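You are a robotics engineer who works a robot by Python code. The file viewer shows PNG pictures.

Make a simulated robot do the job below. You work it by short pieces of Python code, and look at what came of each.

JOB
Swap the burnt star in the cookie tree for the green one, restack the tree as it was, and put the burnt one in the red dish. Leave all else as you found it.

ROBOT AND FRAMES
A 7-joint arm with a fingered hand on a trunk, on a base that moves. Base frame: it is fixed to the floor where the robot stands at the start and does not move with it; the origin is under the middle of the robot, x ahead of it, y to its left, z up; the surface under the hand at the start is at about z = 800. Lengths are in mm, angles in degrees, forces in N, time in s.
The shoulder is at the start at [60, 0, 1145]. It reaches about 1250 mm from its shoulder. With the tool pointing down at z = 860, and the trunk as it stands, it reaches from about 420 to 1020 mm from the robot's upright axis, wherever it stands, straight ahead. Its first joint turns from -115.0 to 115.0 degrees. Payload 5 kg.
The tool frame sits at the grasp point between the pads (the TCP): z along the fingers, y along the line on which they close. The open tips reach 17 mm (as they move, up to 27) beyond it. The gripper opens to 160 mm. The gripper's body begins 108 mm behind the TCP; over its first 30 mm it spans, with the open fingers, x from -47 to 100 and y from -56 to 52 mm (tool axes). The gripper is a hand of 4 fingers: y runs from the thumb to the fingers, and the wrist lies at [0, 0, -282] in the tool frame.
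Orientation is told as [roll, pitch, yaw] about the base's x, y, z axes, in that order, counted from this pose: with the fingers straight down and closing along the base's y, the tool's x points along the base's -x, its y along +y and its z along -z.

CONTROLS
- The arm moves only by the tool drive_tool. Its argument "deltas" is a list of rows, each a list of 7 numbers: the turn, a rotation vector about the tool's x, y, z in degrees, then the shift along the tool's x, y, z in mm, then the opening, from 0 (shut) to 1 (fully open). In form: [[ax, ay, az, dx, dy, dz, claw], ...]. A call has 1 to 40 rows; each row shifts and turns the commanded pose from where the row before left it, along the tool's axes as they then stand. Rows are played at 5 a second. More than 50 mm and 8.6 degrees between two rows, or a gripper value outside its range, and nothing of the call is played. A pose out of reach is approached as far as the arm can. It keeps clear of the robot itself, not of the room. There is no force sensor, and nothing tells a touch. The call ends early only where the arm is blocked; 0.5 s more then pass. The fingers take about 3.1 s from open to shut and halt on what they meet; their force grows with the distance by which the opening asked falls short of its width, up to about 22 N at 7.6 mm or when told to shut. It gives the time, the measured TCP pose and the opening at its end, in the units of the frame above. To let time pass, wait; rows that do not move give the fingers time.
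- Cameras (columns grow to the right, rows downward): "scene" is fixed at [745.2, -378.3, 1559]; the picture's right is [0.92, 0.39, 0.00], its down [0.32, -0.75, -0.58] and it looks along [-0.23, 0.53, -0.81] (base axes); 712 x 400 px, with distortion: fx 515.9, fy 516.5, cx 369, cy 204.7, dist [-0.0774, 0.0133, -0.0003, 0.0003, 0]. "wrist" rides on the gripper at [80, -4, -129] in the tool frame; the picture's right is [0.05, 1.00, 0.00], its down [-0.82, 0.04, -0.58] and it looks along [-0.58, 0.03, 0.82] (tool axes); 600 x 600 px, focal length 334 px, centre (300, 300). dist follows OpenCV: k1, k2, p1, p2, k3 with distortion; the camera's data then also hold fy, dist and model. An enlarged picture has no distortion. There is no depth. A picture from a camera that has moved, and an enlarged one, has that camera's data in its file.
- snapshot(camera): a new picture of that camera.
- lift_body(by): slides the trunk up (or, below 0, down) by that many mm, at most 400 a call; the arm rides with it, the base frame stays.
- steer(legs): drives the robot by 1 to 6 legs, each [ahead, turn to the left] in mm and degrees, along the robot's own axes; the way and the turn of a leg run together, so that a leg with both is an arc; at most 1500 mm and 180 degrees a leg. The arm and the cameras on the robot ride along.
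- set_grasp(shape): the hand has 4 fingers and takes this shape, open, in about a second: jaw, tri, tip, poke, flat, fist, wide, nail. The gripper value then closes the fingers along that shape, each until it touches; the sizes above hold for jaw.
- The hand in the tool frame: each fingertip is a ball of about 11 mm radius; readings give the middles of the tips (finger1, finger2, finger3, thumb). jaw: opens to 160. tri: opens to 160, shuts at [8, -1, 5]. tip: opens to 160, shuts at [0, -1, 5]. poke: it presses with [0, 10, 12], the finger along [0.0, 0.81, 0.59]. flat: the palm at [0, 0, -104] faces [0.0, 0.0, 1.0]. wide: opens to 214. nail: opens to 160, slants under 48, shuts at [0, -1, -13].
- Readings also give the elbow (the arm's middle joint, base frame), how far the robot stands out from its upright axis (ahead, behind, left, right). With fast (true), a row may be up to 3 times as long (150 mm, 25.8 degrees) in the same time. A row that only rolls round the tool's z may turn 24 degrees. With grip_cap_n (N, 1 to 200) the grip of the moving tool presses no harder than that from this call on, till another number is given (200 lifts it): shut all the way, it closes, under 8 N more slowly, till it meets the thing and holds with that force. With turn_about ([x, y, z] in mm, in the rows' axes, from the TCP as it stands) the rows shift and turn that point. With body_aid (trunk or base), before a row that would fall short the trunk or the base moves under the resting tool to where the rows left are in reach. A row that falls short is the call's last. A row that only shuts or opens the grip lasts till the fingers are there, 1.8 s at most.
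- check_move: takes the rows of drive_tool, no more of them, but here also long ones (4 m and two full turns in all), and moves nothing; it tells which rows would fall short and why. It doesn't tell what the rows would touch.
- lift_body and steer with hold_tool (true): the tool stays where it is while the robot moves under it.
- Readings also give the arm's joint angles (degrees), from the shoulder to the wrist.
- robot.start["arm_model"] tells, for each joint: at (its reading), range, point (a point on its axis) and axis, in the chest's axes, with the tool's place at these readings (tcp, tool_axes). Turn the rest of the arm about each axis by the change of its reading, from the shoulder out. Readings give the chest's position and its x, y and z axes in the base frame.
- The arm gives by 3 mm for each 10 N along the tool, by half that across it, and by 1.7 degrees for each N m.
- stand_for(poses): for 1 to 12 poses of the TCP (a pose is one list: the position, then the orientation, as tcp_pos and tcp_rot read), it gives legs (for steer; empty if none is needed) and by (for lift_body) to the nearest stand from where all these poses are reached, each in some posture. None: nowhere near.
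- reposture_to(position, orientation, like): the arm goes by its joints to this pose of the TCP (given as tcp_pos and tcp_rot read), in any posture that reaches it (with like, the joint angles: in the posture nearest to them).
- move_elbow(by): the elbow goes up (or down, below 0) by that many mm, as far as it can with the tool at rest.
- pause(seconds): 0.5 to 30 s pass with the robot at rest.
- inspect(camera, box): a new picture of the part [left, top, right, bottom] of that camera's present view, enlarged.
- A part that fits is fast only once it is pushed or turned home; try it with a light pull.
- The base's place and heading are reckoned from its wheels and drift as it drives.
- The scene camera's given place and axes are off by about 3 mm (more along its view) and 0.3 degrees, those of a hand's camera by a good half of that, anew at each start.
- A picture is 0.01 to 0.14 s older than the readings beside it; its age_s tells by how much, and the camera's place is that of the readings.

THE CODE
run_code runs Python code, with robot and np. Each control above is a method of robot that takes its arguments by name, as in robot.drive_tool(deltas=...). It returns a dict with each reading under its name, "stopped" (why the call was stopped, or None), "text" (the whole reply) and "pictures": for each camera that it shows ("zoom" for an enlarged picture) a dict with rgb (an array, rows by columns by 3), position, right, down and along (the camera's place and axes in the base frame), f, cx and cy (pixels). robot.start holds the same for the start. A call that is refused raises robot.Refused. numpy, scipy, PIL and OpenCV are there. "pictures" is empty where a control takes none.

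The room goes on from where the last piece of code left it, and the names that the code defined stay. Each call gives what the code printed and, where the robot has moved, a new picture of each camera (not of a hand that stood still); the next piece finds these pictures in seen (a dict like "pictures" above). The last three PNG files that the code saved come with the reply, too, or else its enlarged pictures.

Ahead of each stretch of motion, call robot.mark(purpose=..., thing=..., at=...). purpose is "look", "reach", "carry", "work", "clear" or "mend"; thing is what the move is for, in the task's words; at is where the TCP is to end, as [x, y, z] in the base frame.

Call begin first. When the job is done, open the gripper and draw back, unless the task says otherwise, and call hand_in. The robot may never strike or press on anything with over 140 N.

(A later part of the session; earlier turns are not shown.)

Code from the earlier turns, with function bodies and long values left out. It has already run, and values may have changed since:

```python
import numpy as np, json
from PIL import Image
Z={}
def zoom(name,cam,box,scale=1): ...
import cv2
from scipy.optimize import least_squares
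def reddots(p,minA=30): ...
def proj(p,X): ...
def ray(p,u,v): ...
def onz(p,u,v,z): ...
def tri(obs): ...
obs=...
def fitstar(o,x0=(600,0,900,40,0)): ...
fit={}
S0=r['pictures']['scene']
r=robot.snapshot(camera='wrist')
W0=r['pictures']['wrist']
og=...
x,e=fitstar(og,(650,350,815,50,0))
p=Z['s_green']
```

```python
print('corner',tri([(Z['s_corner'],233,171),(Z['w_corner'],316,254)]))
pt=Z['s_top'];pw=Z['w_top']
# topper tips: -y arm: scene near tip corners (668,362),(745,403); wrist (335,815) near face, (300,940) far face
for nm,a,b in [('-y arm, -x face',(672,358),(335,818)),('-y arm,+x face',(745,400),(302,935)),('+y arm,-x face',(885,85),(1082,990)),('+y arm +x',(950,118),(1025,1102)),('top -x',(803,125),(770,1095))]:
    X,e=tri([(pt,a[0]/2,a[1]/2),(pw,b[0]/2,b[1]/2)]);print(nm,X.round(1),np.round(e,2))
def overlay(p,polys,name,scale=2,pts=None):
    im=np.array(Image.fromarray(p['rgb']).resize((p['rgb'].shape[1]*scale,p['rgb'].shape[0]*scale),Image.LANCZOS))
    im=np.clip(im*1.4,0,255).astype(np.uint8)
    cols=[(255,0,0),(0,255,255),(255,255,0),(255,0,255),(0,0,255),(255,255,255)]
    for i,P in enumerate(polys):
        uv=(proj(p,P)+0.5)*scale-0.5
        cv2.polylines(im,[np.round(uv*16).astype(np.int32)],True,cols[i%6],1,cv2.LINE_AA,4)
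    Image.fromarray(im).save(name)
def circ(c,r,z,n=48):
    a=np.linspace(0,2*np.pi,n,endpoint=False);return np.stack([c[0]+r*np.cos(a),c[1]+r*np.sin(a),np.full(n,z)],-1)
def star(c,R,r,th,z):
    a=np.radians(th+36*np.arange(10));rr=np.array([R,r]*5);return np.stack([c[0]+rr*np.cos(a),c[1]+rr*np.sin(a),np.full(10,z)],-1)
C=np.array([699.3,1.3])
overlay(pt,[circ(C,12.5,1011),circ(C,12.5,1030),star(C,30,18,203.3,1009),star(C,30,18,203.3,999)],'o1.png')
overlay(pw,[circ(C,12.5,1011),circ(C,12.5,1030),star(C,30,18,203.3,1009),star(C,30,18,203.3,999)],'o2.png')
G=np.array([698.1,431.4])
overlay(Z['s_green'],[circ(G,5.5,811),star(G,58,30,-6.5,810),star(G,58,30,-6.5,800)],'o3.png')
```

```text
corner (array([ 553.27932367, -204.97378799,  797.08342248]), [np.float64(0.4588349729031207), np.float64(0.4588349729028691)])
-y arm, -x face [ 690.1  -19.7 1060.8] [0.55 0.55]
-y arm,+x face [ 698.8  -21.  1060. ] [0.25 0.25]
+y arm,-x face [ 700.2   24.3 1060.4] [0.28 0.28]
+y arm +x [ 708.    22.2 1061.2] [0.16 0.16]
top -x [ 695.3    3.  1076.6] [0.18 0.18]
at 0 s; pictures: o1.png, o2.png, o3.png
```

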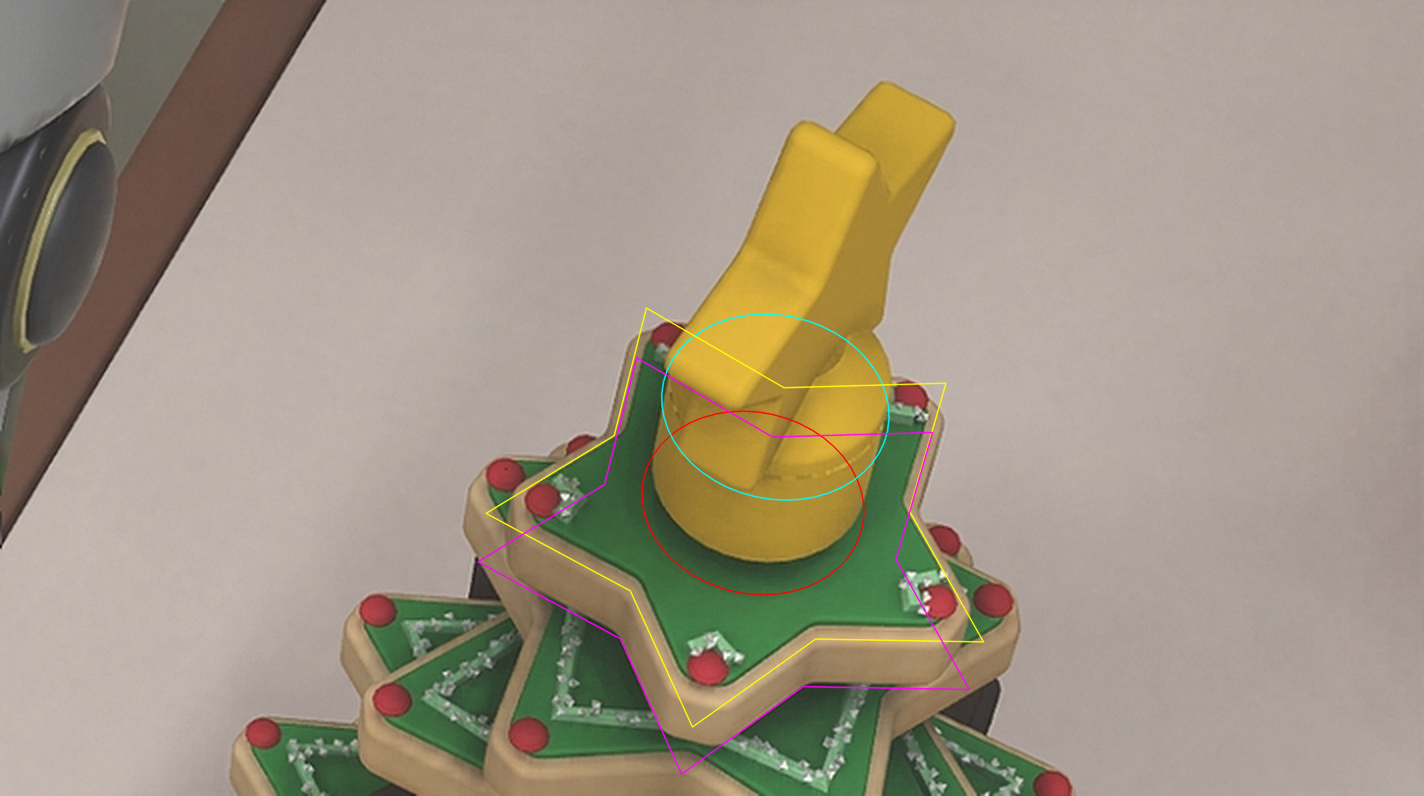

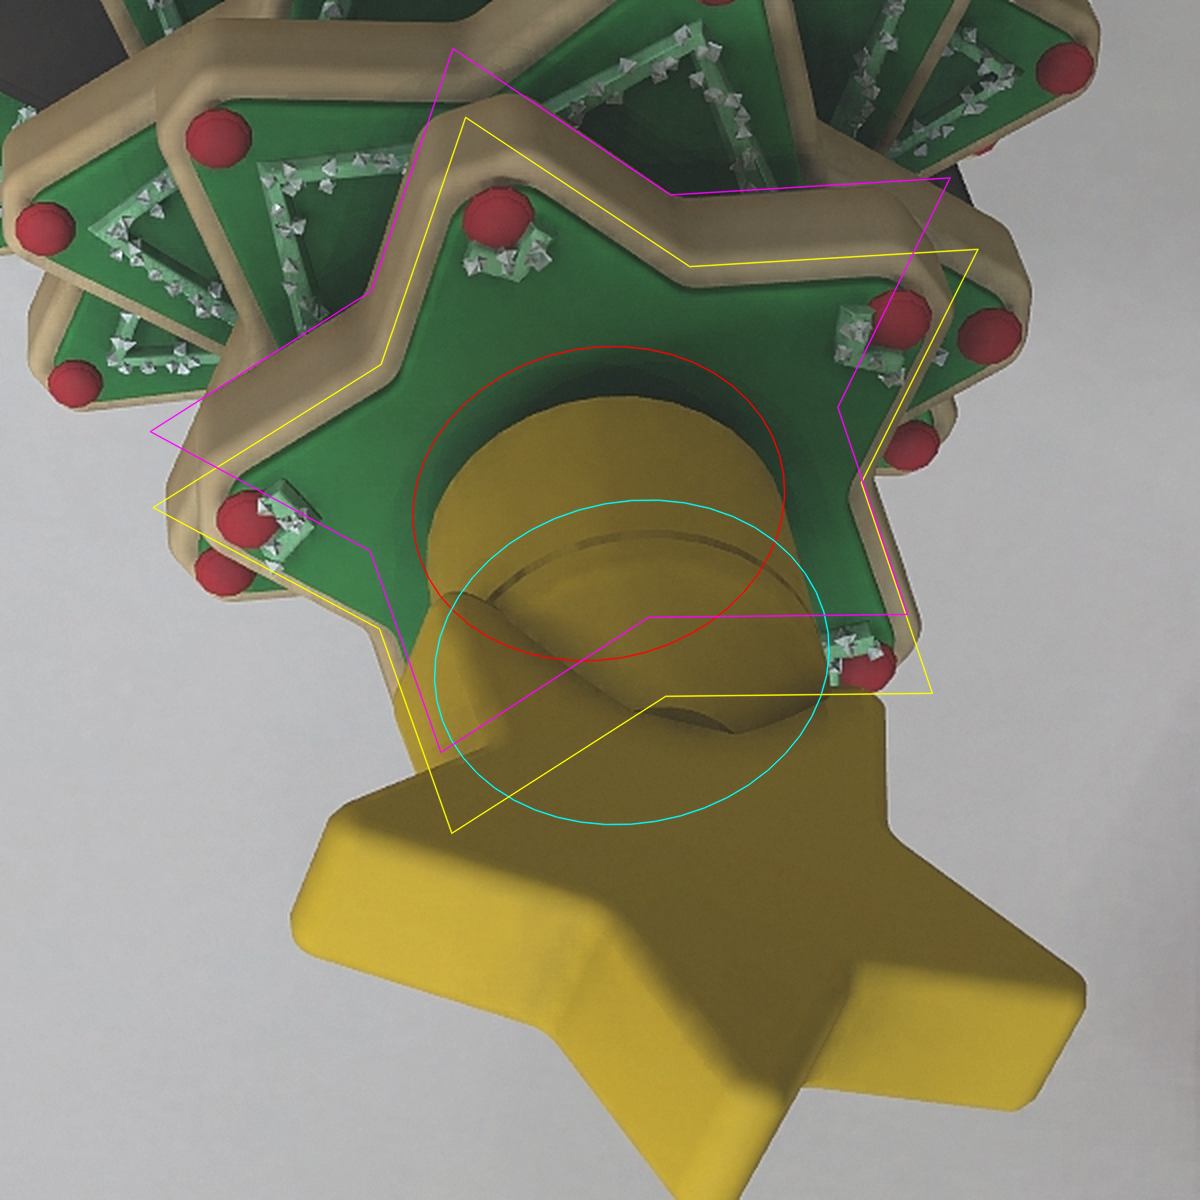

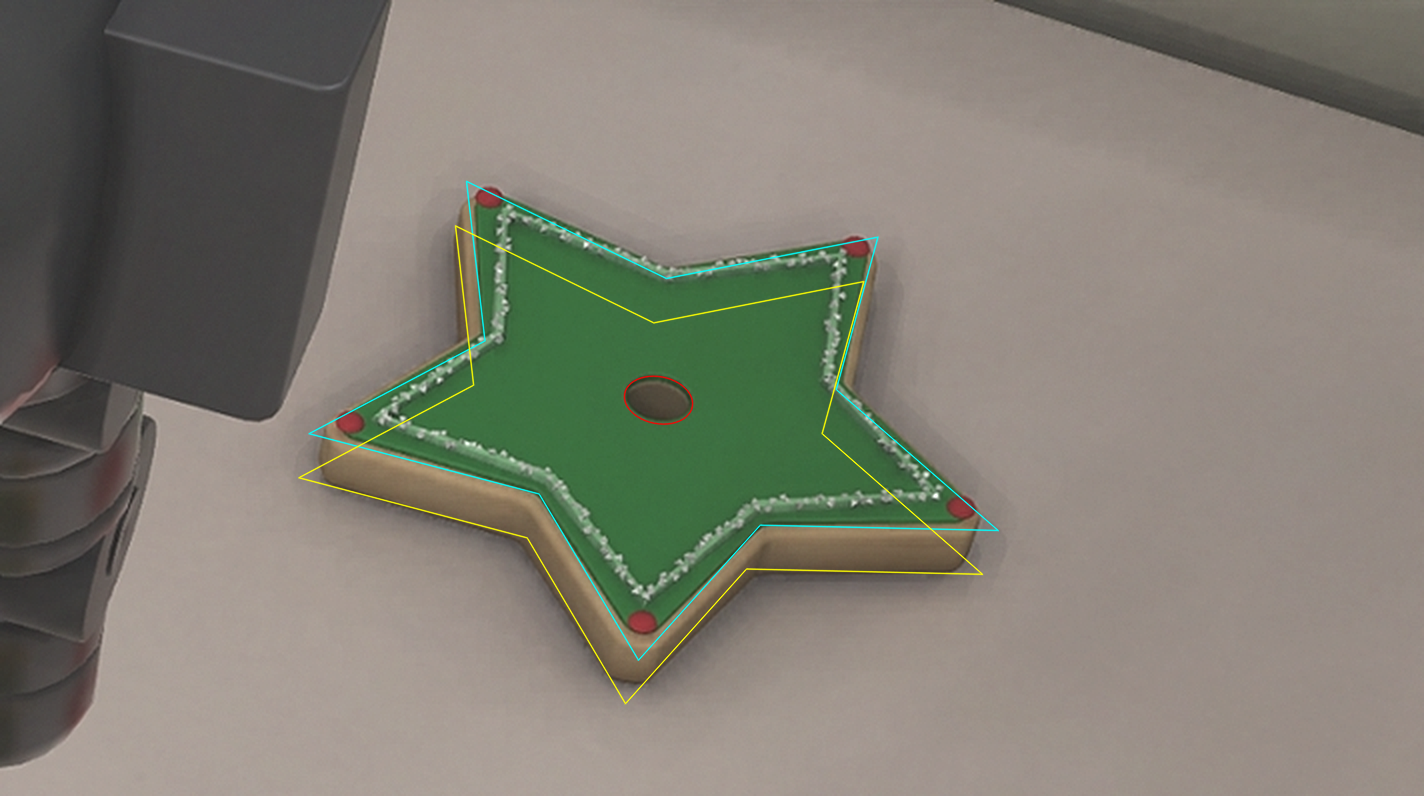

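```python
def crop(p,box,name,scale=4,gam=0.6):
    a=p['rgb'][box[1]:box[3],box[0]:box[2]].astype(float)/255
    im=Image.fromarray((np.clip(a**gam,0,1)*255).astype(np.uint8));im.resize((im.width*scale,im.height*scale),Image.BICUBIC).save(name)
crop(Z['s_top'],(230,230,520,398),'c1.png',5)
crop(Z['w_top'],(100,0,480,260),'c2.png',3)
crop(Z['s_green'],(140,80,520,370),'c3.png',3,0.8)
```

```text
at 0 s; pictures: c1.png, c2.png, c3.png
```

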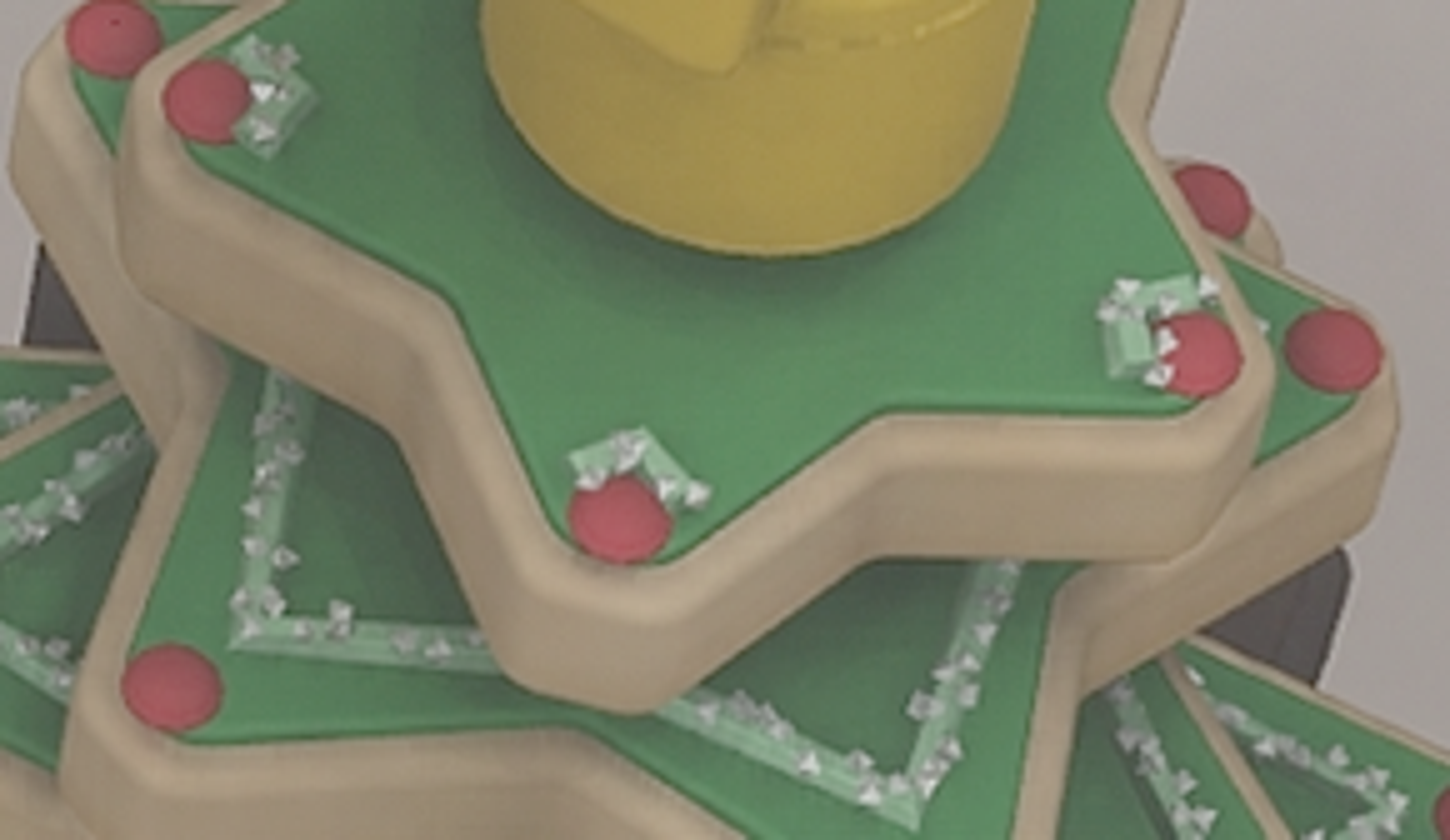

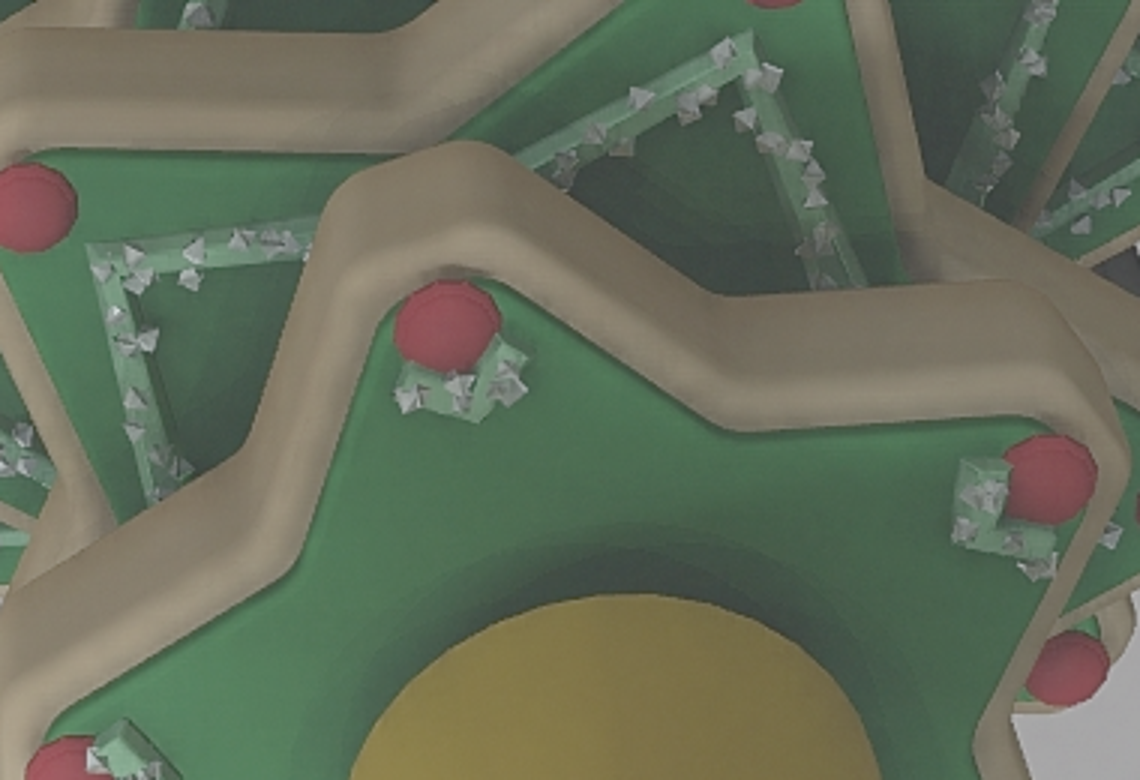

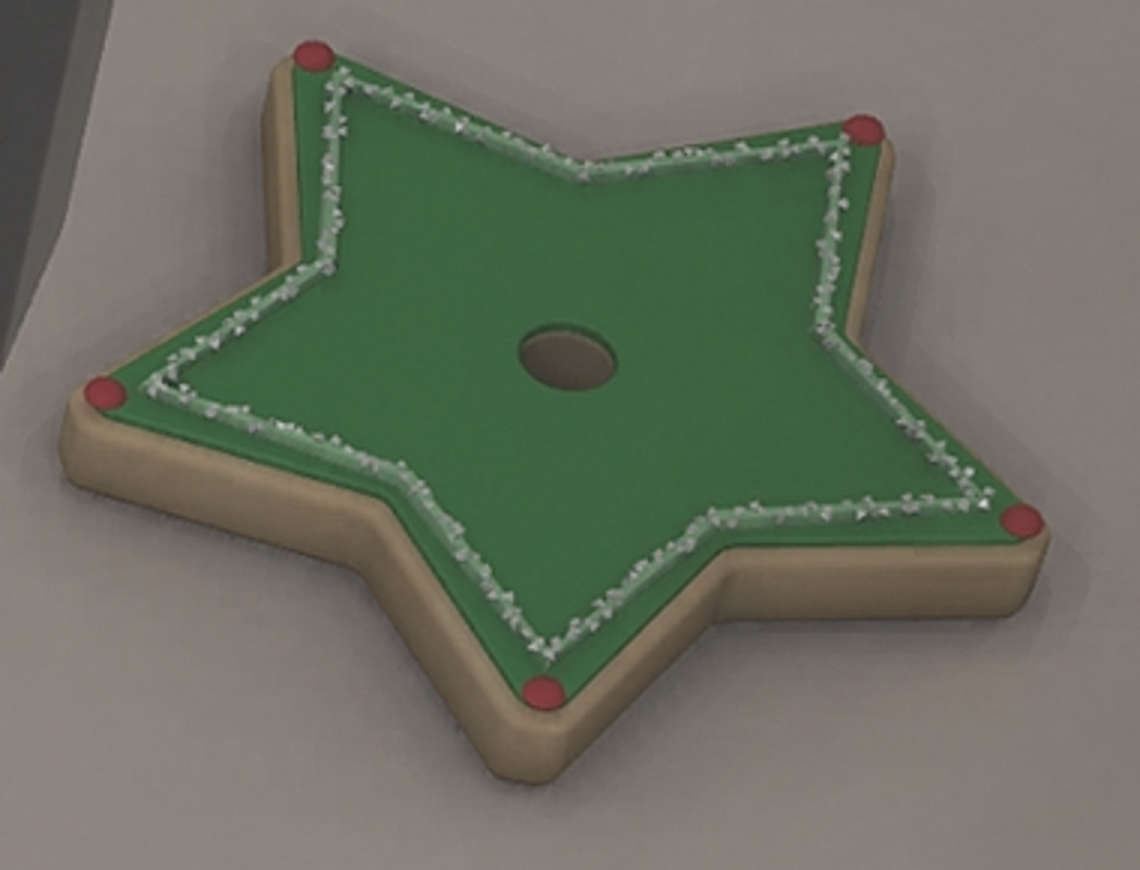

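```python
def topdown(p,z,x0=480,x1=1120,y0=-400,y1=600,s=1.0):
    xs=np.arange(x1,x0,-1/s);ys=np.arange(y1,y0,-1/s)
    X,Y=np.meshgrid(xs,ys,indexing='ij')
    uv=proj(p,np.stack([X.ravel(),Y.ravel(),np.full(X.size,z)],-1)).reshape(*X.shape,2).astype(np.float32)
    im=cv2.remap(p['rgb'],uv[...,0],uv[...,1],cv2.INTER_CUBIC)
    im=np.clip(im*1.3,0,255).astype(np.uint8)
    for x in range(500,x1,100):
        r=int((x1-x)*s);cv2.line(im,(0,r),(im.shape[1],r),(255,255,0),1);cv2.putText(im,str(x),(2,r-2),0,0.45,(255,255,0),1)
    for y in range(-300,y1,100):
        c=int((y1-y)*s);cv2.line(im,(c,0),(c,im.shape[0]),(255,255,0),1);cv2.putText(im,str(y),(c+2,12),0,0.45,(255,255,0),1)
    return im
Image.fromarray(topdown(S0,798)).save('t1.png');Image.fromarray(topdown(W0,798)).save('t2.png')
pd=Z['s_dish']
for z in (815,822,830):
    print(z,[onz(pd,u/2,v/2,z)[:2].round(0) for u,v in [(425,108),(248,378),(285,497),(712,722),(858,695),(1012,390),(950,282),(545,90)]])
```

```text
815 [array([812., 302.]), array([791., 203.]), array([806., 173.]), array([908., 151.]), array([937., 171.]), array([958., 270.]), array([941., 298.]), array([839., 320.])]
822 [array([812., 296.]), array([790., 198.]), array([806., 168.]), array([906., 146.]), array([935., 166.]), array([956., 264.]), array([939., 291.]), array([838., 313.])]
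830 [array([811., 288.]), array([790., 192.]), array([805., 162.]), array([905., 140.]), array([933., 160.]), array([954., 257.]), array([937., 284.]), array([837., 305.])]
at 0 s; pictures: t1.png, t2.png
```

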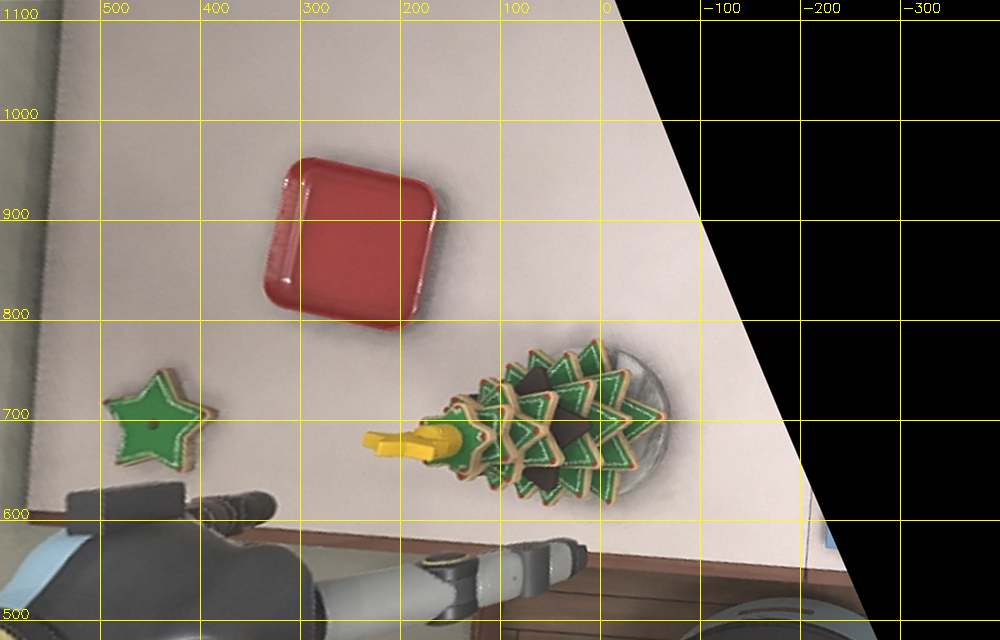

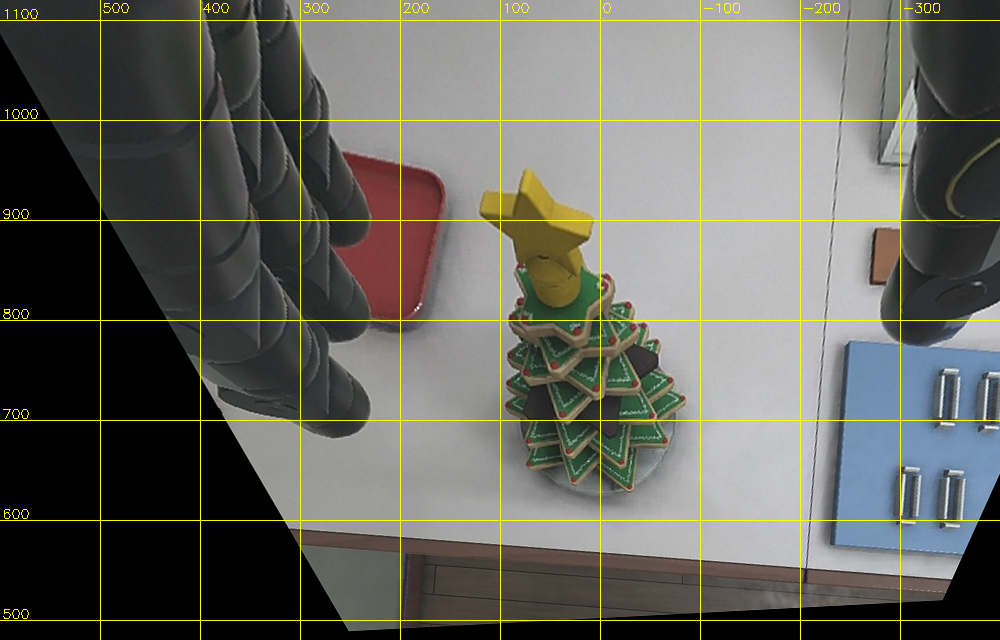

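```python
from scipy.spatial.transform import Rotation as Rot, Slerp
R0=np.diag([-1.,1,-1])
def Rof(rpy): return Rot.from_euler('xyz',rpy,degrees=True).as_matrix()@R0
def rpy_of(R): return Rot.from_matrix(R@R0.T).as_euler('xyz',degrees=True)
cmd={'p':np.array(robot.start['tcp_pos']),'R':Rof(robot.start['tcp_rot']),'g':1.0}
last=robot.start
def show(r):
    print('t',r['time_s'],'pos',r['tcp_pos'],'rot',r['tcp_rot'],'w',r['width'],'stopped',r['stopped'])
    print(' tips',r['fingertips'],'q',r['joint angles'],'| cmd',cmd['p'].round(1),rpy_of(cmd['R']).round(1))
def rows_from(poses):
    p,R=cmd['p'].copy(),cmd['R'].copy();rows=[]
    for q,Q,g in poses:
        rv=Rot.from_matrix(R.T@Q).as_rotvec(degrees=True);d=R.T@(q-p)
        rows.append([*map(float,rv),*map(float,d),float(np.clip(g,0,1))]);p,R=np.array(q,float),Q
    return rows
def play(poses,**kw):
    global last
    out=None
    for i in range(0,len(poses),40):
        ch=poses[i:i+40]
        out=robot.drive_tool(deltas=rows_from(ch),**kw)
        cmd['p'],cmd['R'],cmd['g']=np.array(ch[-1][0],float),ch[-1][1],ch[-1][2]
        last=out
        if out['stopped']: print('STOPPED',out['text']);break
    show(out);return out
def path(wps,rpy=None,w=None,v=35,a=12,blend=25,rotspan=(0,1),gspan=(0,1),vend=None,slow=()):
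    """polyline from the commanded pose through wps, corners rounded; speeds in mm per row; slow: [(s0,s1,v)], negative s from the end"""
    P=[cmd['p']]+[np.array(x,float) for x in wps]
    pts=[P[0]]
    for i in range(1,len(P)-1):
        b=blend[i-1] if hasattr(blend,'__len__') else blend
        l0=np.linalg.norm(P[i]-P[i-1]);l1=np.linalg.norm(P[i+1]-P[i])
        A=P[i]+(P[i-1]-P[i])/l0*min(b,l0*(0.95 if i==1 else .5));B=P[i]+(P[i+1]-P[i])/l1*min(b,l1*(0.95 if i==len(P)-2 else .5))
        for t in np.linspace(0,1,12): pts.append((1-t)**2*A+2*t*(1-t)*P[i]+t*t*B)
    pts.append(P[-1]);pts=np.array(pts)
    s=np.r_[0,np.cumsum(np.linalg.norm(np.diff(pts,axis=0),axis=1))];L=max(s[-1],1e-6)
    Ra=cmd['R'];Rb=Ra if rpy is None else Rof(rpy)
    rv=Rot.from_matrix(Rb@Ra.T).as_rotvec();ang=np.degrees(np.linalg.norm(rv))
    ss=np.linspace(0,L,1500);ds=ss[1]
    sm=lambda u:(lambda t:t*t*(3-2*t)*0.5+0.5*t)(np.clip(u,0,1))
    fr=sm((ss/L-rotspan[0])/(rotspan[1]-rotspan[0]))
    vm=np.full_like(ss,float(v));vm=np.minimum(vm,8.0/np.maximum(np.gradient(fr*ang,ds),1e-9))
    for s0,s1,vv in slow:
        s0=s0+L if s0<0 else s0;s1=s1+L if s1<=0 else s1
        vm[(ss>=s0)&(ss<=s1)]=np.minimum(vm[(ss>=s0)&(ss<=s1)],vv)
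    vm[0]=min(vm[0],1.5);vm[-1]=min(vm[-1],1.0)
    for i in range(1,len(ss)): vm[i]=min(vm[i],np.sqrt(vm[i-1]**2+2*a*ds))
    for i in range(len(ss)-2,-1,-1): vm[i]=min(vm[i],np.sqrt(vm[i+1]**2+2*a*ds))
    T=np.r_[0,np.cumsum(ds/((vm[1:]+vm[:-1])/2))];n=max(1,int(np.ceil(T[-1])))
    g0=cmd['g'];g1=g0 if w is None else w/160
    out=[]
    for k in range(1,n+1):
        sk=np.interp(k*T[-1]/n,T,ss)
        q=np.array([np.interp(sk,s,pts[:,j]) for j in range(3)])
        f=np.interp(sk,ss,fr);u=np.clip((k/n-gspan[0])/(gspan[1]-gspan[0]),0,1)
        out.append((q,Rot.from_rotvec(rv*f).as_matrix()@Ra,g0+(g1-g0)*u))
    return out
def tips(r=None):
    r=r or last;return np.array(r['tcp_pos'])+np.array(r['fingertips'])@Rof(r['tcp_rot']).T
robot.mark(purpose='reach',thing='yellow topper of the cookie tree',at=[699.3,1.3,1065])
last=robot.set_grasp(shape='tip');show(last)
ps=path([[699.3,1.3,1118]],rpy=[0,0,-102.5],w=40)
print(len(ps));print(robot.check_move(deltas=rows_from(ps))['text'])
```

```text
t 0.9 pos [637.2, -36.9, 1112.8] rot [0.2, 0.0, 0.0] w 159.9 stopped None
 tips [[30.6, 122.9, -13.9], [-0.1, 89.6, 6.3], [-30.1, 123.6, -13.7], [0.1, -93.6, 4.2]] q [24.5, 16.3, 24.5, 108.8, -8.0, 56.5, -86.5] | cmd [ 637.2  -37.  1112.8] [0.2 0.  0. ]
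14
every row is in reach
fingertips at the last pose, as now bent (base frame): [[826.0, 4.0, 1132.0], [787.0, -19.0, 1111.0], [813.0, -55.0, 1132.0], [608.0, 21.0, 1114.0]]
at 1 s; pictures: scene, wrist
```

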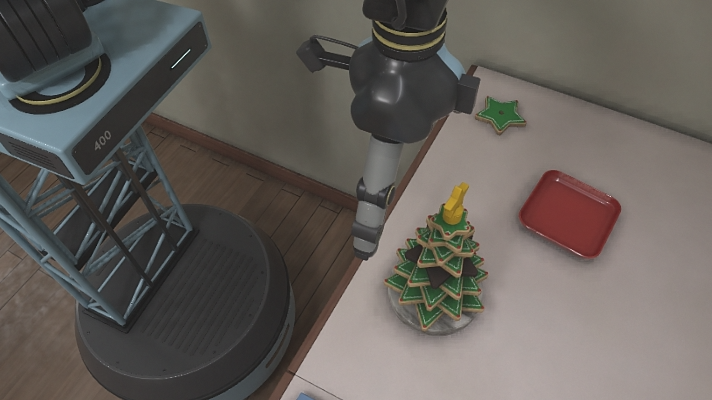

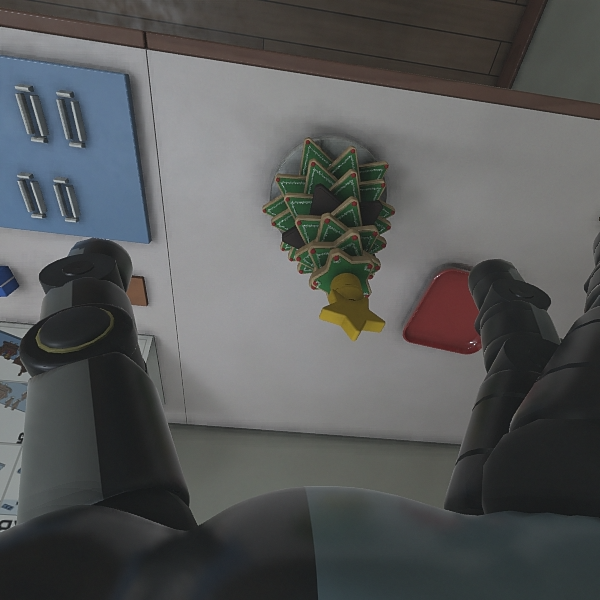

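```python
ps=path([[699.3,1.3,1112]],rpy=[0,0,-102.5],w=40)
r=play(ps);print(r['text'])
print(tips())
```

```text
t 4.2 pos [698.7, -0.2, 1109.8] rot [-0.2, -0.1, -102.5] w 42.9 stopped None
 tips [[30.3, 122.5, -12.6], [0.0, 31.0, 5.8], [-30.3, 123.5, -13.5], [0.5, -34.5, 4.0]] q [4.7, 21.7, 6.1, 99.5, -2.7, 59.3, 14.9] | cmd [ 699.3    1.3 1112. ] [   0.     0.  -102.5]
time_s: 4.2
tcp_pos: [698.7, -0.2, 1109.8]
tcp_rot: [-0.2, -0.1, -102.5]
width: 42.9
shape: tip
fingertips: [[30.3, 122.5, -12.6], [0.0, 31.0, 5.8], [-30.3, 123.5, -13.5], [0.5, -34.5, 4.0]]
joint angles: [4.7, 21.7, 6.1, 99.5, -2.7, 59.3, 14.9]
elbow: [283.7, -14.4, 1595.0]
joints allow a turn about the tool's z of: [170.0, -240.0]
trunk travel left (down, up): [-500.0, 490.0]
robot x, y, heading: [-0.6, -3.1, 0.0]
stands out: [843.0, 310.0, 350.0, 350.0]
chest position: [-1.9, 0.9, 1144.9]
chest axes: [[1.0, 0.0, -0.0001], [0.0, 1.0, 0.0], [0.0001, 0.0, 1.0]]
[[ 824.90118041    2.8792544  1121.91941645]
 [ 728.9429941    -6.91527244 1103.89183414]
 [ 812.76465562  -56.49978417 1122.92168585]
 [ 665.11111543    7.75167993 1105.91958509]]
at 4 s; pictures: scene, wrist
```

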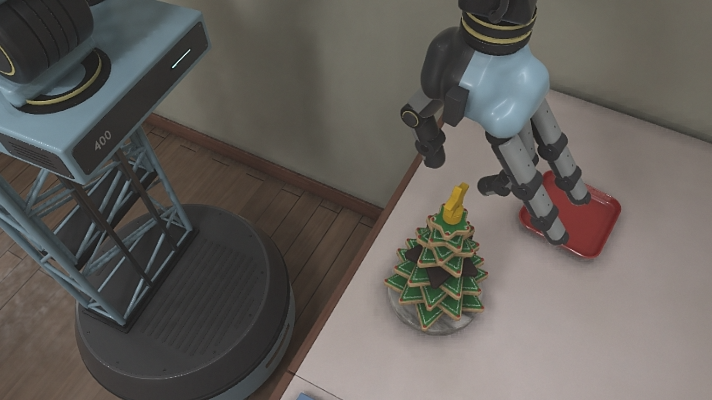

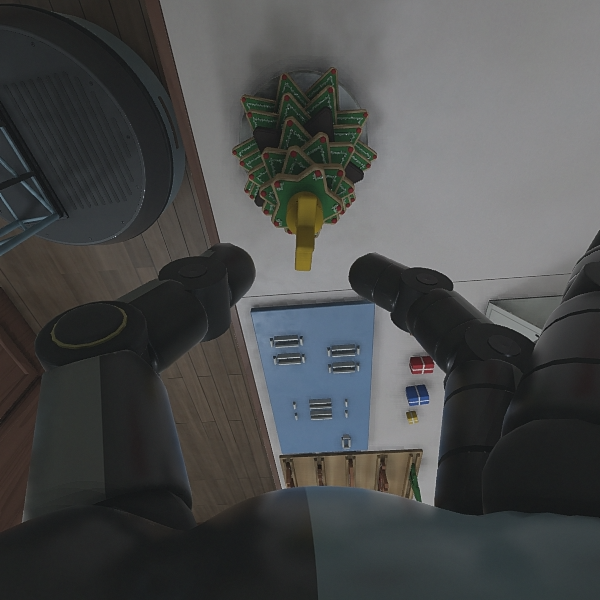

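```python
zoom('s_f1','scene',[390,95,590,215],2)
zoom('w_f1','wrist',[225,60,385,220],2)
zoom('w_f2','wrist',[140,130,480,470],2)
```

```text
s_f1 (398, 712, 3) 1683.0 -45.1 363.5
w_f1 (600, 600, 3) 1253.9 281.2 900.0
w_f2 (600, 600, 3) 590.1 282.4 300.0
at 4 s; pictures: s_f1.png, w_f1.png, w_f2.png
```

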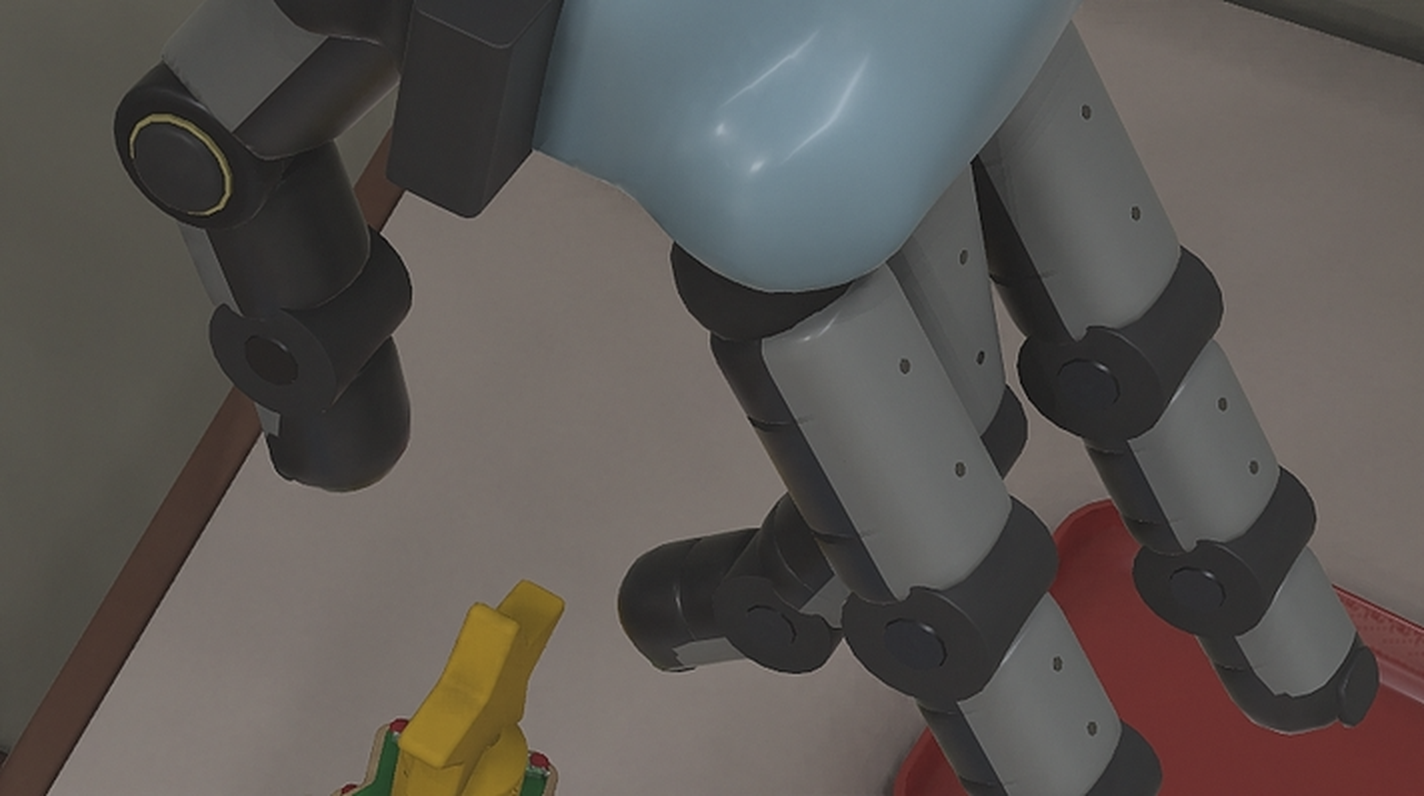

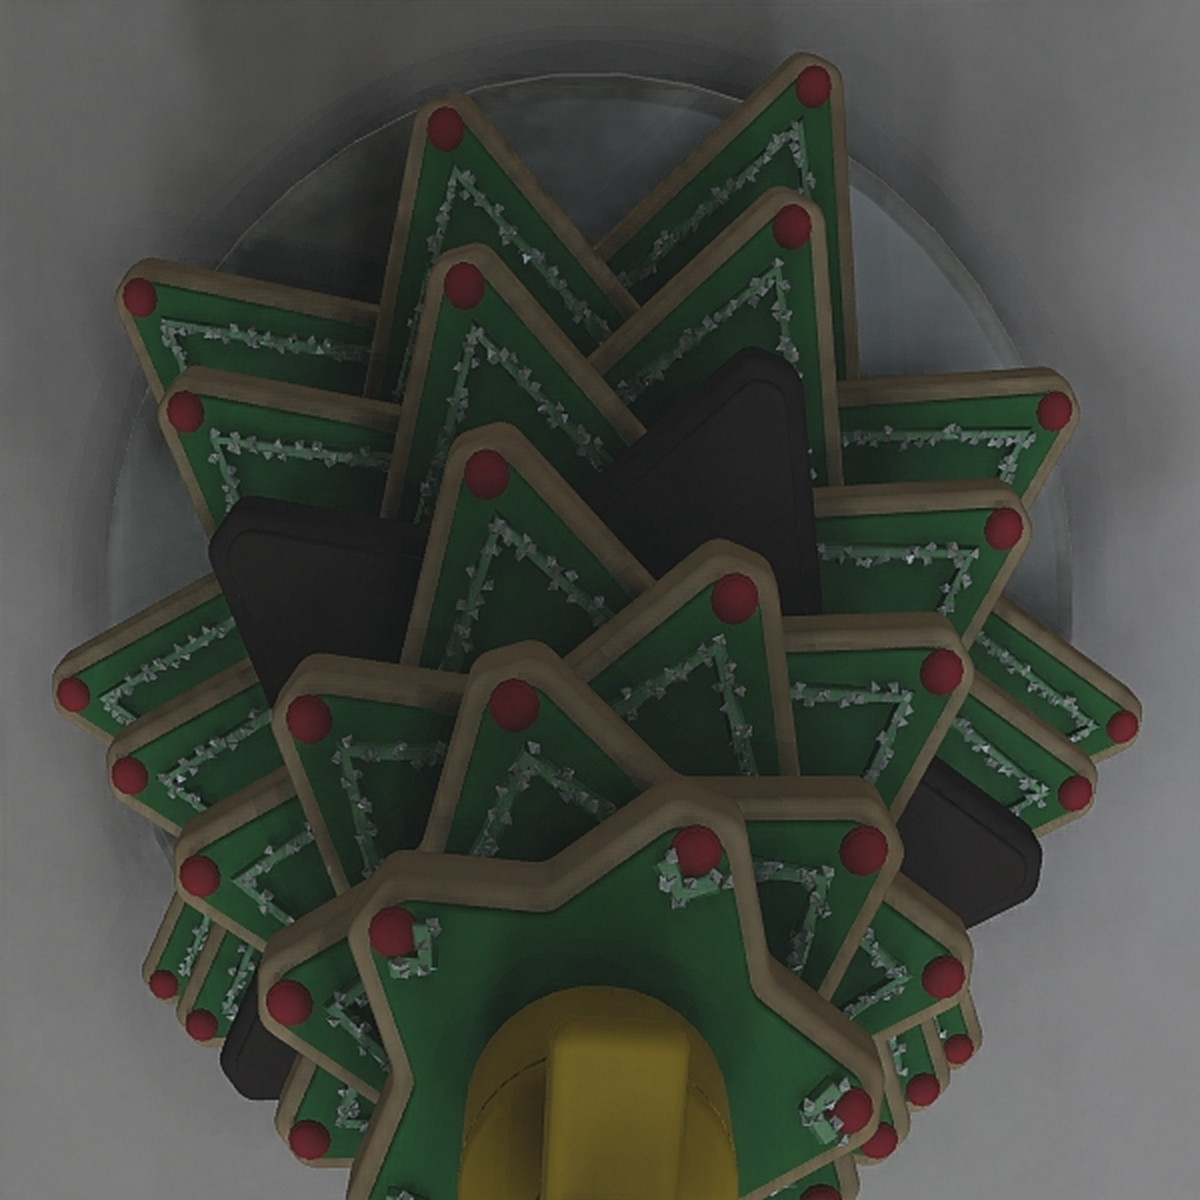

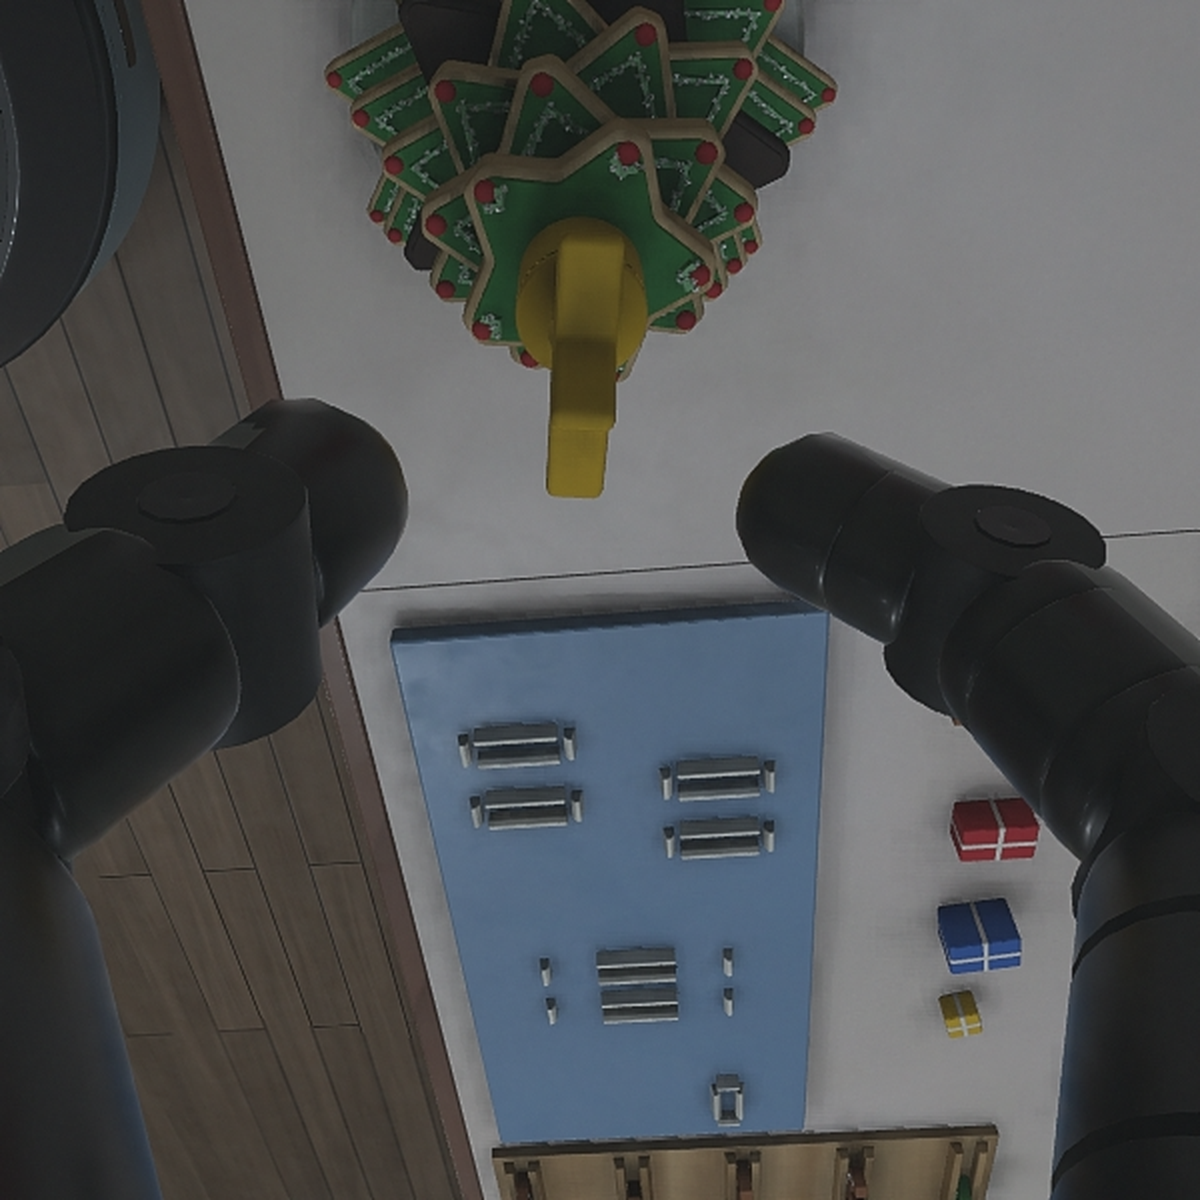

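```python
def corr(p,e):
    """camera with mount error e: shift (3, camera axes, mm) and turn (3, camera axes, deg)"""
    M=np.stack([p['right'],p['down'],p['along']],1)
    U,_,Vt=np.linalg.svd(M);M=U@Vt
    M2=M@Rot.from_rotvec(e[3:6],degrees=True).as_matrix()
    q=dict(p);q['position']=p['position']+M@e[:3];q['right'],q['down'],q['along']=M2.T
    return q
def dots_round(p,minA=30):
    return [d for d in reddots(p,minA) if d[2]>0.72*d[3]*d[4] and 0.72<d[4]/d[3]<1.3 and 3+d[3]/2<d[0]<p['rgb'].shape[1]-3-d[3]/2 and 3+d[4]/2<d[1]<p['rgb'].shape[0]-3-d[4]/2]
names=['S1','S2','S3','S4','S6','S7','S8','S9']
base_az={'S1':200,'S2':236,'S3':200,'S4':236,'S6':236,'S7':200,'S8':236,'S9':200}
OB=[]
for k,o in obs.items():
    for n,u,v,a in o: OB.append((n,k,a,u/2,v/2))
def assoc(n,tol=3.0,keys=names,p=None):
    p=p or Z[n];out=[]
    D=dots_round(p)
    for d in D:
        best=None
        for k in keys:
            x=fit[k]
            for j in range(5):
                a=base_az[k]+72*j;A=np.radians(a+x[4]);X=np.array([x[0]+x[3]*np.cos(A),x[1]+x[3]*np.sin(A),x[2]])
                dist=np.linalg.norm(X-p['position']);e=np.linalg.norm(proj(p,X)[0]-d[:2])*dist/p['f']
                if best is None or e<best[0]: best=(e,k,a,d[2]/(np.pi/4*(p['f']/dist)**2))
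        if best[0]<tol and best[3]>14: out.append((n,best[1],best[2],d[0],d[1]))
        #print(d,best)
    return out
new=assoc('w_f1',3.5);print(len(new));OB+=new
grp={'s_top':'S','s_mid':'S','s_low':'S','w_top':0,'w_mid':0,'w_low':0,'w_f1':1}
def bundle():
    ng=max(g for g in grp.values() if g!='S')+1
    def unpack(x): return x[:6],x[6:12],x[12:12+6*ng].reshape(ng,6),x[12+6*ng:].reshape(-1,5)
    def res(x):
        es,ew,eg,st=unpack(x);out=[]
        cams={n:(corr(Z[n],es) if g=='S' else corr(Z[n],ew+eg[g])) for n,g in grp.items()}
        for n,k,a,u,v in OB:
            s=st[names.index(k)];A=np.radians(a+s[4]);X=np.array([s[0]+s[3]*np.cos(A),s[1]+s[3]*np.sin(A),s[2]])
            p=cams[n];d=np.linalg.norm(X-p['position']);out+=list((proj(p,X)[0]-[u,v])*d/p['f']/0.15)
        out+=list(es/[2,2,4,.2,.2,.2])+list(ew/[1.1,1.1,2,.12,.12,.12])+list((eg/[.3,.3,.3,.08,.08,.08]).ravel())
        return np.array(out)
    x0=np.r_[np.zeros(12+6*ng),np.concatenate([fit[k] for k in names])]
    s=least_squares(res,x0,loss='soft_l1');es,ew,eg,st=unpack(s.x)
    print('rms',np.sqrt(np.mean(s.fun[:2*len(OB)]**2))*.15,'es',es.round(2),'ew',ew.round(2));print(eg.round(2));print(st.round(1))
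    return es,ew,eg,st
es,ew,eg,st=bundle()
```

```text
0
rms 0.041600189453523034 es [ 1.09  0.15  0.74  0.02 -0.03  0.14] ew [-0.1  -0.19 -0.76 -0.13  0.03  0.02]
[[-0.01 -0.01 -0.02 -0.04  0.01  0.01]
 [-0.   -0.   -0.    0.   -0.   -0.  ]]
[[ 699.9    1.6 1011.4   23.9    3.2]
 [ 699.9    1.5  990.1   30.6    3.1]
 [ 699.9    1.5  969.1   37.6    3.2]
 [ 699.9    1.5  948.1   44.6    3.1]
 [ 699.9    1.5  905.8   58.6    3.1]
 [ 699.9    1.5  884.6   65.6    3.2]
 [ 699.9    1.5  863.4   72.6    3.1]
 [ 700.     1.5  842.2   79.6    3.2]]
at 4 s; pictures: none, as the robot has not moved
```

```python
p=Z['w_f1'];print(reddots(p));print(dots_round(p))
for k in names[:4]:
    x=fit[k];A=np.radians(base_az[k]+72*np.arange(5)+x[4]);print(k,proj(p,np.stack([x[0]+x[3]*np.cos(A),x[1]+x[3]*np.sin(A),np.full(5,x[2])],-1)).round(0).tolist())
```

```text
[(np.float64(406.5), np.float64(42.5), 264, np.int64(16), np.int64(20)), (np.float64(222.2), np.float64(63.6), 279, np.int64(17), np.int64(21)), (np.float64(396.0), np.float64(112.4), 293, np.int64(18), np.int64(22)), (np.float64(231.5), np.float64(141.9), 326, np.int64(19), np.int64(23)), (np.float64(69.0), np.float64(148.1), 227, np.int64(15), np.int64(19)), (np.float64(91.7), np.float64(205.4), 263, np.int64(17), np.int64(20)), (np.float64(527.3), np.float64(204.9), 240, np.int64(16), np.int64(19)), (np.float64(242.8), np.float64(236.1), 380, np.int64(22), np.int64(23)), (np.float64(501.8), np.float64(263.9), 286, np.int64(18), np.int64(21)), (np.float64(367.3), np.float64(298.4), 413, np.int64(22), np.int64(24)), (np.float64(471.0), np.float64(335.5), 340, np.int64(20), np.int64(22)), (np.float64(35.8), np.float64(347.1), 196, np.int64(15), np.int64(17)), (np.float64(256.4), np.float64(351.6), 437, np.int64(24), np.int64(24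)), (np.float64(153.2), np.float64(359.0), 375, np.int64(21), np.int64(23)), (np.float64(561.4), np.float64(363.1), 167, np.int64(14), np.int64(15)), (np.float64(63.8), np.float64(387.6), 241, np.int64(17), np.int64(18)), (np.float64(537.7), np.float64(396.4), 206, np.int64(16), np.int64(18)), (np.float64(348.3), np.float64(424.4), 441, np.int64(24), np.int64(25)), (np.float64(432.3), np.float64(424.7), 408, np.int64(22), np.int64(24)), (np.float64(98.9), np.float64(437.8), 292, np.int64(19), np.int64(20)), (np.float64(195.3), np.float64(465.5), 417, np.int64(21), np.int64(24)), (np.float64(471.9), np.float64(488.5), 316, np.int64(20), np.int64(20)), (np.float64(81.0), np.float64(492.1), 136, np.int64(13), np.int64(13)), (np.float64(143.4), np.float64(501.2), 368, np.int64(22), np.int64(22)), (np.float64(99.8), np.float64(512.7), 165, np.int64(15), np.int64(14)), (np.float64(479.1), np.float64(524.5), 150, np.int64(15), np.int64(14)), (np.float64(461.5), np.float64(544.9), 187, np.int64(16), np.int64(15)), (np.float64(426.5), np.float64(555.1), 303, np.int64(21), np.int64(22)), (np.float64(153.7), np.float64(570.2), 269, np.int64(20), np.int64(18)), (np.float64(440.2), np.float64(570.9), 197, np.int64(18), np.int64(17)), (np.float64(411.1), np.float64(597.1), 72, np.int64(17), np.int64(6))]
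[(np.float64(406.5), np.float64(42.5), 264, np.int64(16), np.int64(20)), (np.float64(222.2), np.float64(63.6), 279, np.int64(17), np.int64(21)), (np.float64(396.0), np.float64(112.4), 293, np.int64(18), np.int64(22)), (np.float64(231.5), np.float64(141.9), 326, np.int64(19), np.int64(23)), (np.float64(69.0), np.float64(148.1), 227, np.int64(15), np.int64(19)), (np.float64(91.7), np.float64(205.4), 263, np.int64(17), np.int64(20)), (np.float64(527.3), np.float64(204.9), 240, np.int64(16), np.int64(19)), (np.float64(242.8), np.float64(236.1), 380, np.int64(22), np.int64(23)), (np.float64(501.8), np.float64(263.9), 286, np.int64(18), np.int64(21)), (np.float64(367.3), np.float64(298.4), 413, np.int64(22), np.int64(24)), (np.float64(471.0), np.float64(335.5), 340, np.int64(20), np.int64(22)), (np.float64(35.8), np.float64(347.1), 196, np.int64(15), np.int64(17)), (np.float64(256.4), np.float64(351.6), 437, np.int64(24), np.int64(24)), (np.float64(153.2), np.float64(359.0), 375, np.int64(21), np.int64(23)), (np.float64(561.4), np.float64(363.1), 167, np.int64(14), np.int64(15)), (np.float64(63.8), np.float64(387.6), 241, np.int64(17), np.int64(18)), (np.float64(348.3), np.float64(424.4), 441, np.int64(24), np.int64(25)), (np.float64(432.3), np.float64(424.7), 408, np.int64(22), np.int64(24)), (np.float64(98.9), np.float64(437.8), 292, np.int64(19), np.int64(20)), (np.float64(195.3), np.float64(465.5), 417, np.int64(21), np.int64(24)), (np.float64(471.9), np.float64(488.5), 316, np.int64(20), np.int64(20)), (np.float64(81.0), np.float64(492.1), 136, np.int64(13), np.int64(13)), (np.float64(143.4), np.float64(501.2), 368, np.int64(22), np.int64(22)), (np.float64(99.8), np.float64(512.7), 165, np.int64(15), np.int64(14)), (np.float64(461.5), np.float64(544.9), 187, np.int64(16),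 np.int64(15)), (np.float64(153.7), np.float64(570.2), 269, np.int64(20), np.int64(18))]
S1 [[173.0, 607.0], [310.0, 656.0], [407.0, 547.0], [327.0, 415.0], [173.0, 457.0]]
S2 [[227.0, 637.0], [393.0, 596.0], [413.0, 417.0], [236.0, 344.0], [125.0, 494.0]]
S3 [[138.0, 564.0], [322.0, 631.0], [455.0, 481.0], [349.0, 290.0], [135.0, 352.0]]
S4 [[215.0, 617.0], [425.0, 564.0], [455.0, 328.0], [225.0, 228.0], [83.0, 431.0]]
at 4 s; pictures: none, as the robot has not moved
```

```python
q=corr(Z['w_f1'],np.array([-4.1,-1.6,0,0,0,0]))
new=assoc('w_f1',2.5,p=q);print(len(new));OB+=new
es,ew,eg,st=bundle()
```

```text
26
rms 0.03902578623872438 es [ 0.88  2.1  -0.01  0.04 -0.02  0.18] ew [-2.44  0.35 -0.24 -0.09  0.05  0.06]
[[-0.01  0.15 -0.14 -0.07 -0.01  0.  ]
 [-0.07 -0.12  0.14  0.02  0.03  0.02]]
[[ 7.0060e+02 -8.0000e-01  1.0119e+03  2.3800e+01  3.2000e+00]
 [ 7.0060e+02 -8.0000e-01  9.9050e+02  3.0600e+01  3.1000e+00]
 [ 7.0060e+02 -8.0000e-01  9.6950e+02  3.7600e+01  3.1000e+00]
 [ 7.0060e+02 -8.0000e-01  9.4850e+02  4.4500e+01  3.1000e+00]
 [ 7.0060e+02 -8.0000e-01  9.0630e+02  5.8500e+01  3.1000e+00]
 [ 7.0060e+02 -8.0000e-01  8.8520e+02  6.5500e+01  3.1000e+00]
 [ 7.0060e+02 -8.0000e-01  8.6400e+02  7.2500e+01  3.1000e+00]
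 [ 7.0060e+02 -8.0000e-01  8.4280e+02  7.9500e+01  3.1000e+00]]
at 4 s; pictures: none, as the robot has not moved
```

```python
np.set_printoptions(suppress=True,linewidth=160)
def ball(p,c,r=11):
    d=c-p['position'];d/=np.linalg.norm(d);a=np.cross(d,p['right']);a/=np.linalg.norm(a);b=np.cross(d,a)
    t=np.linspace(0,2*np.pi,40,endpoint=False);return c+r*(np.outer(np.cos(t),a)+np.outer(np.sin(t),b))
T=tips()
C=st[:4,:2].mean(0);print(C)
p=corr(Z['w_f2'],ew);overlay(p,[ball(p,T[1]),ball(p,T[3]),circ(C,12.5,1018),circ(C,12.5,1035)],'o1.png')
p=corr(Z['s_f1'],es);overlay(p,[ball(p,T[1]),ball(p,T[3]),ball(p,T[0])],'o2.png')
```

```text
[700.56871721  -0.81910787]
at 4 s; pictures: o1.png, o2.png
```

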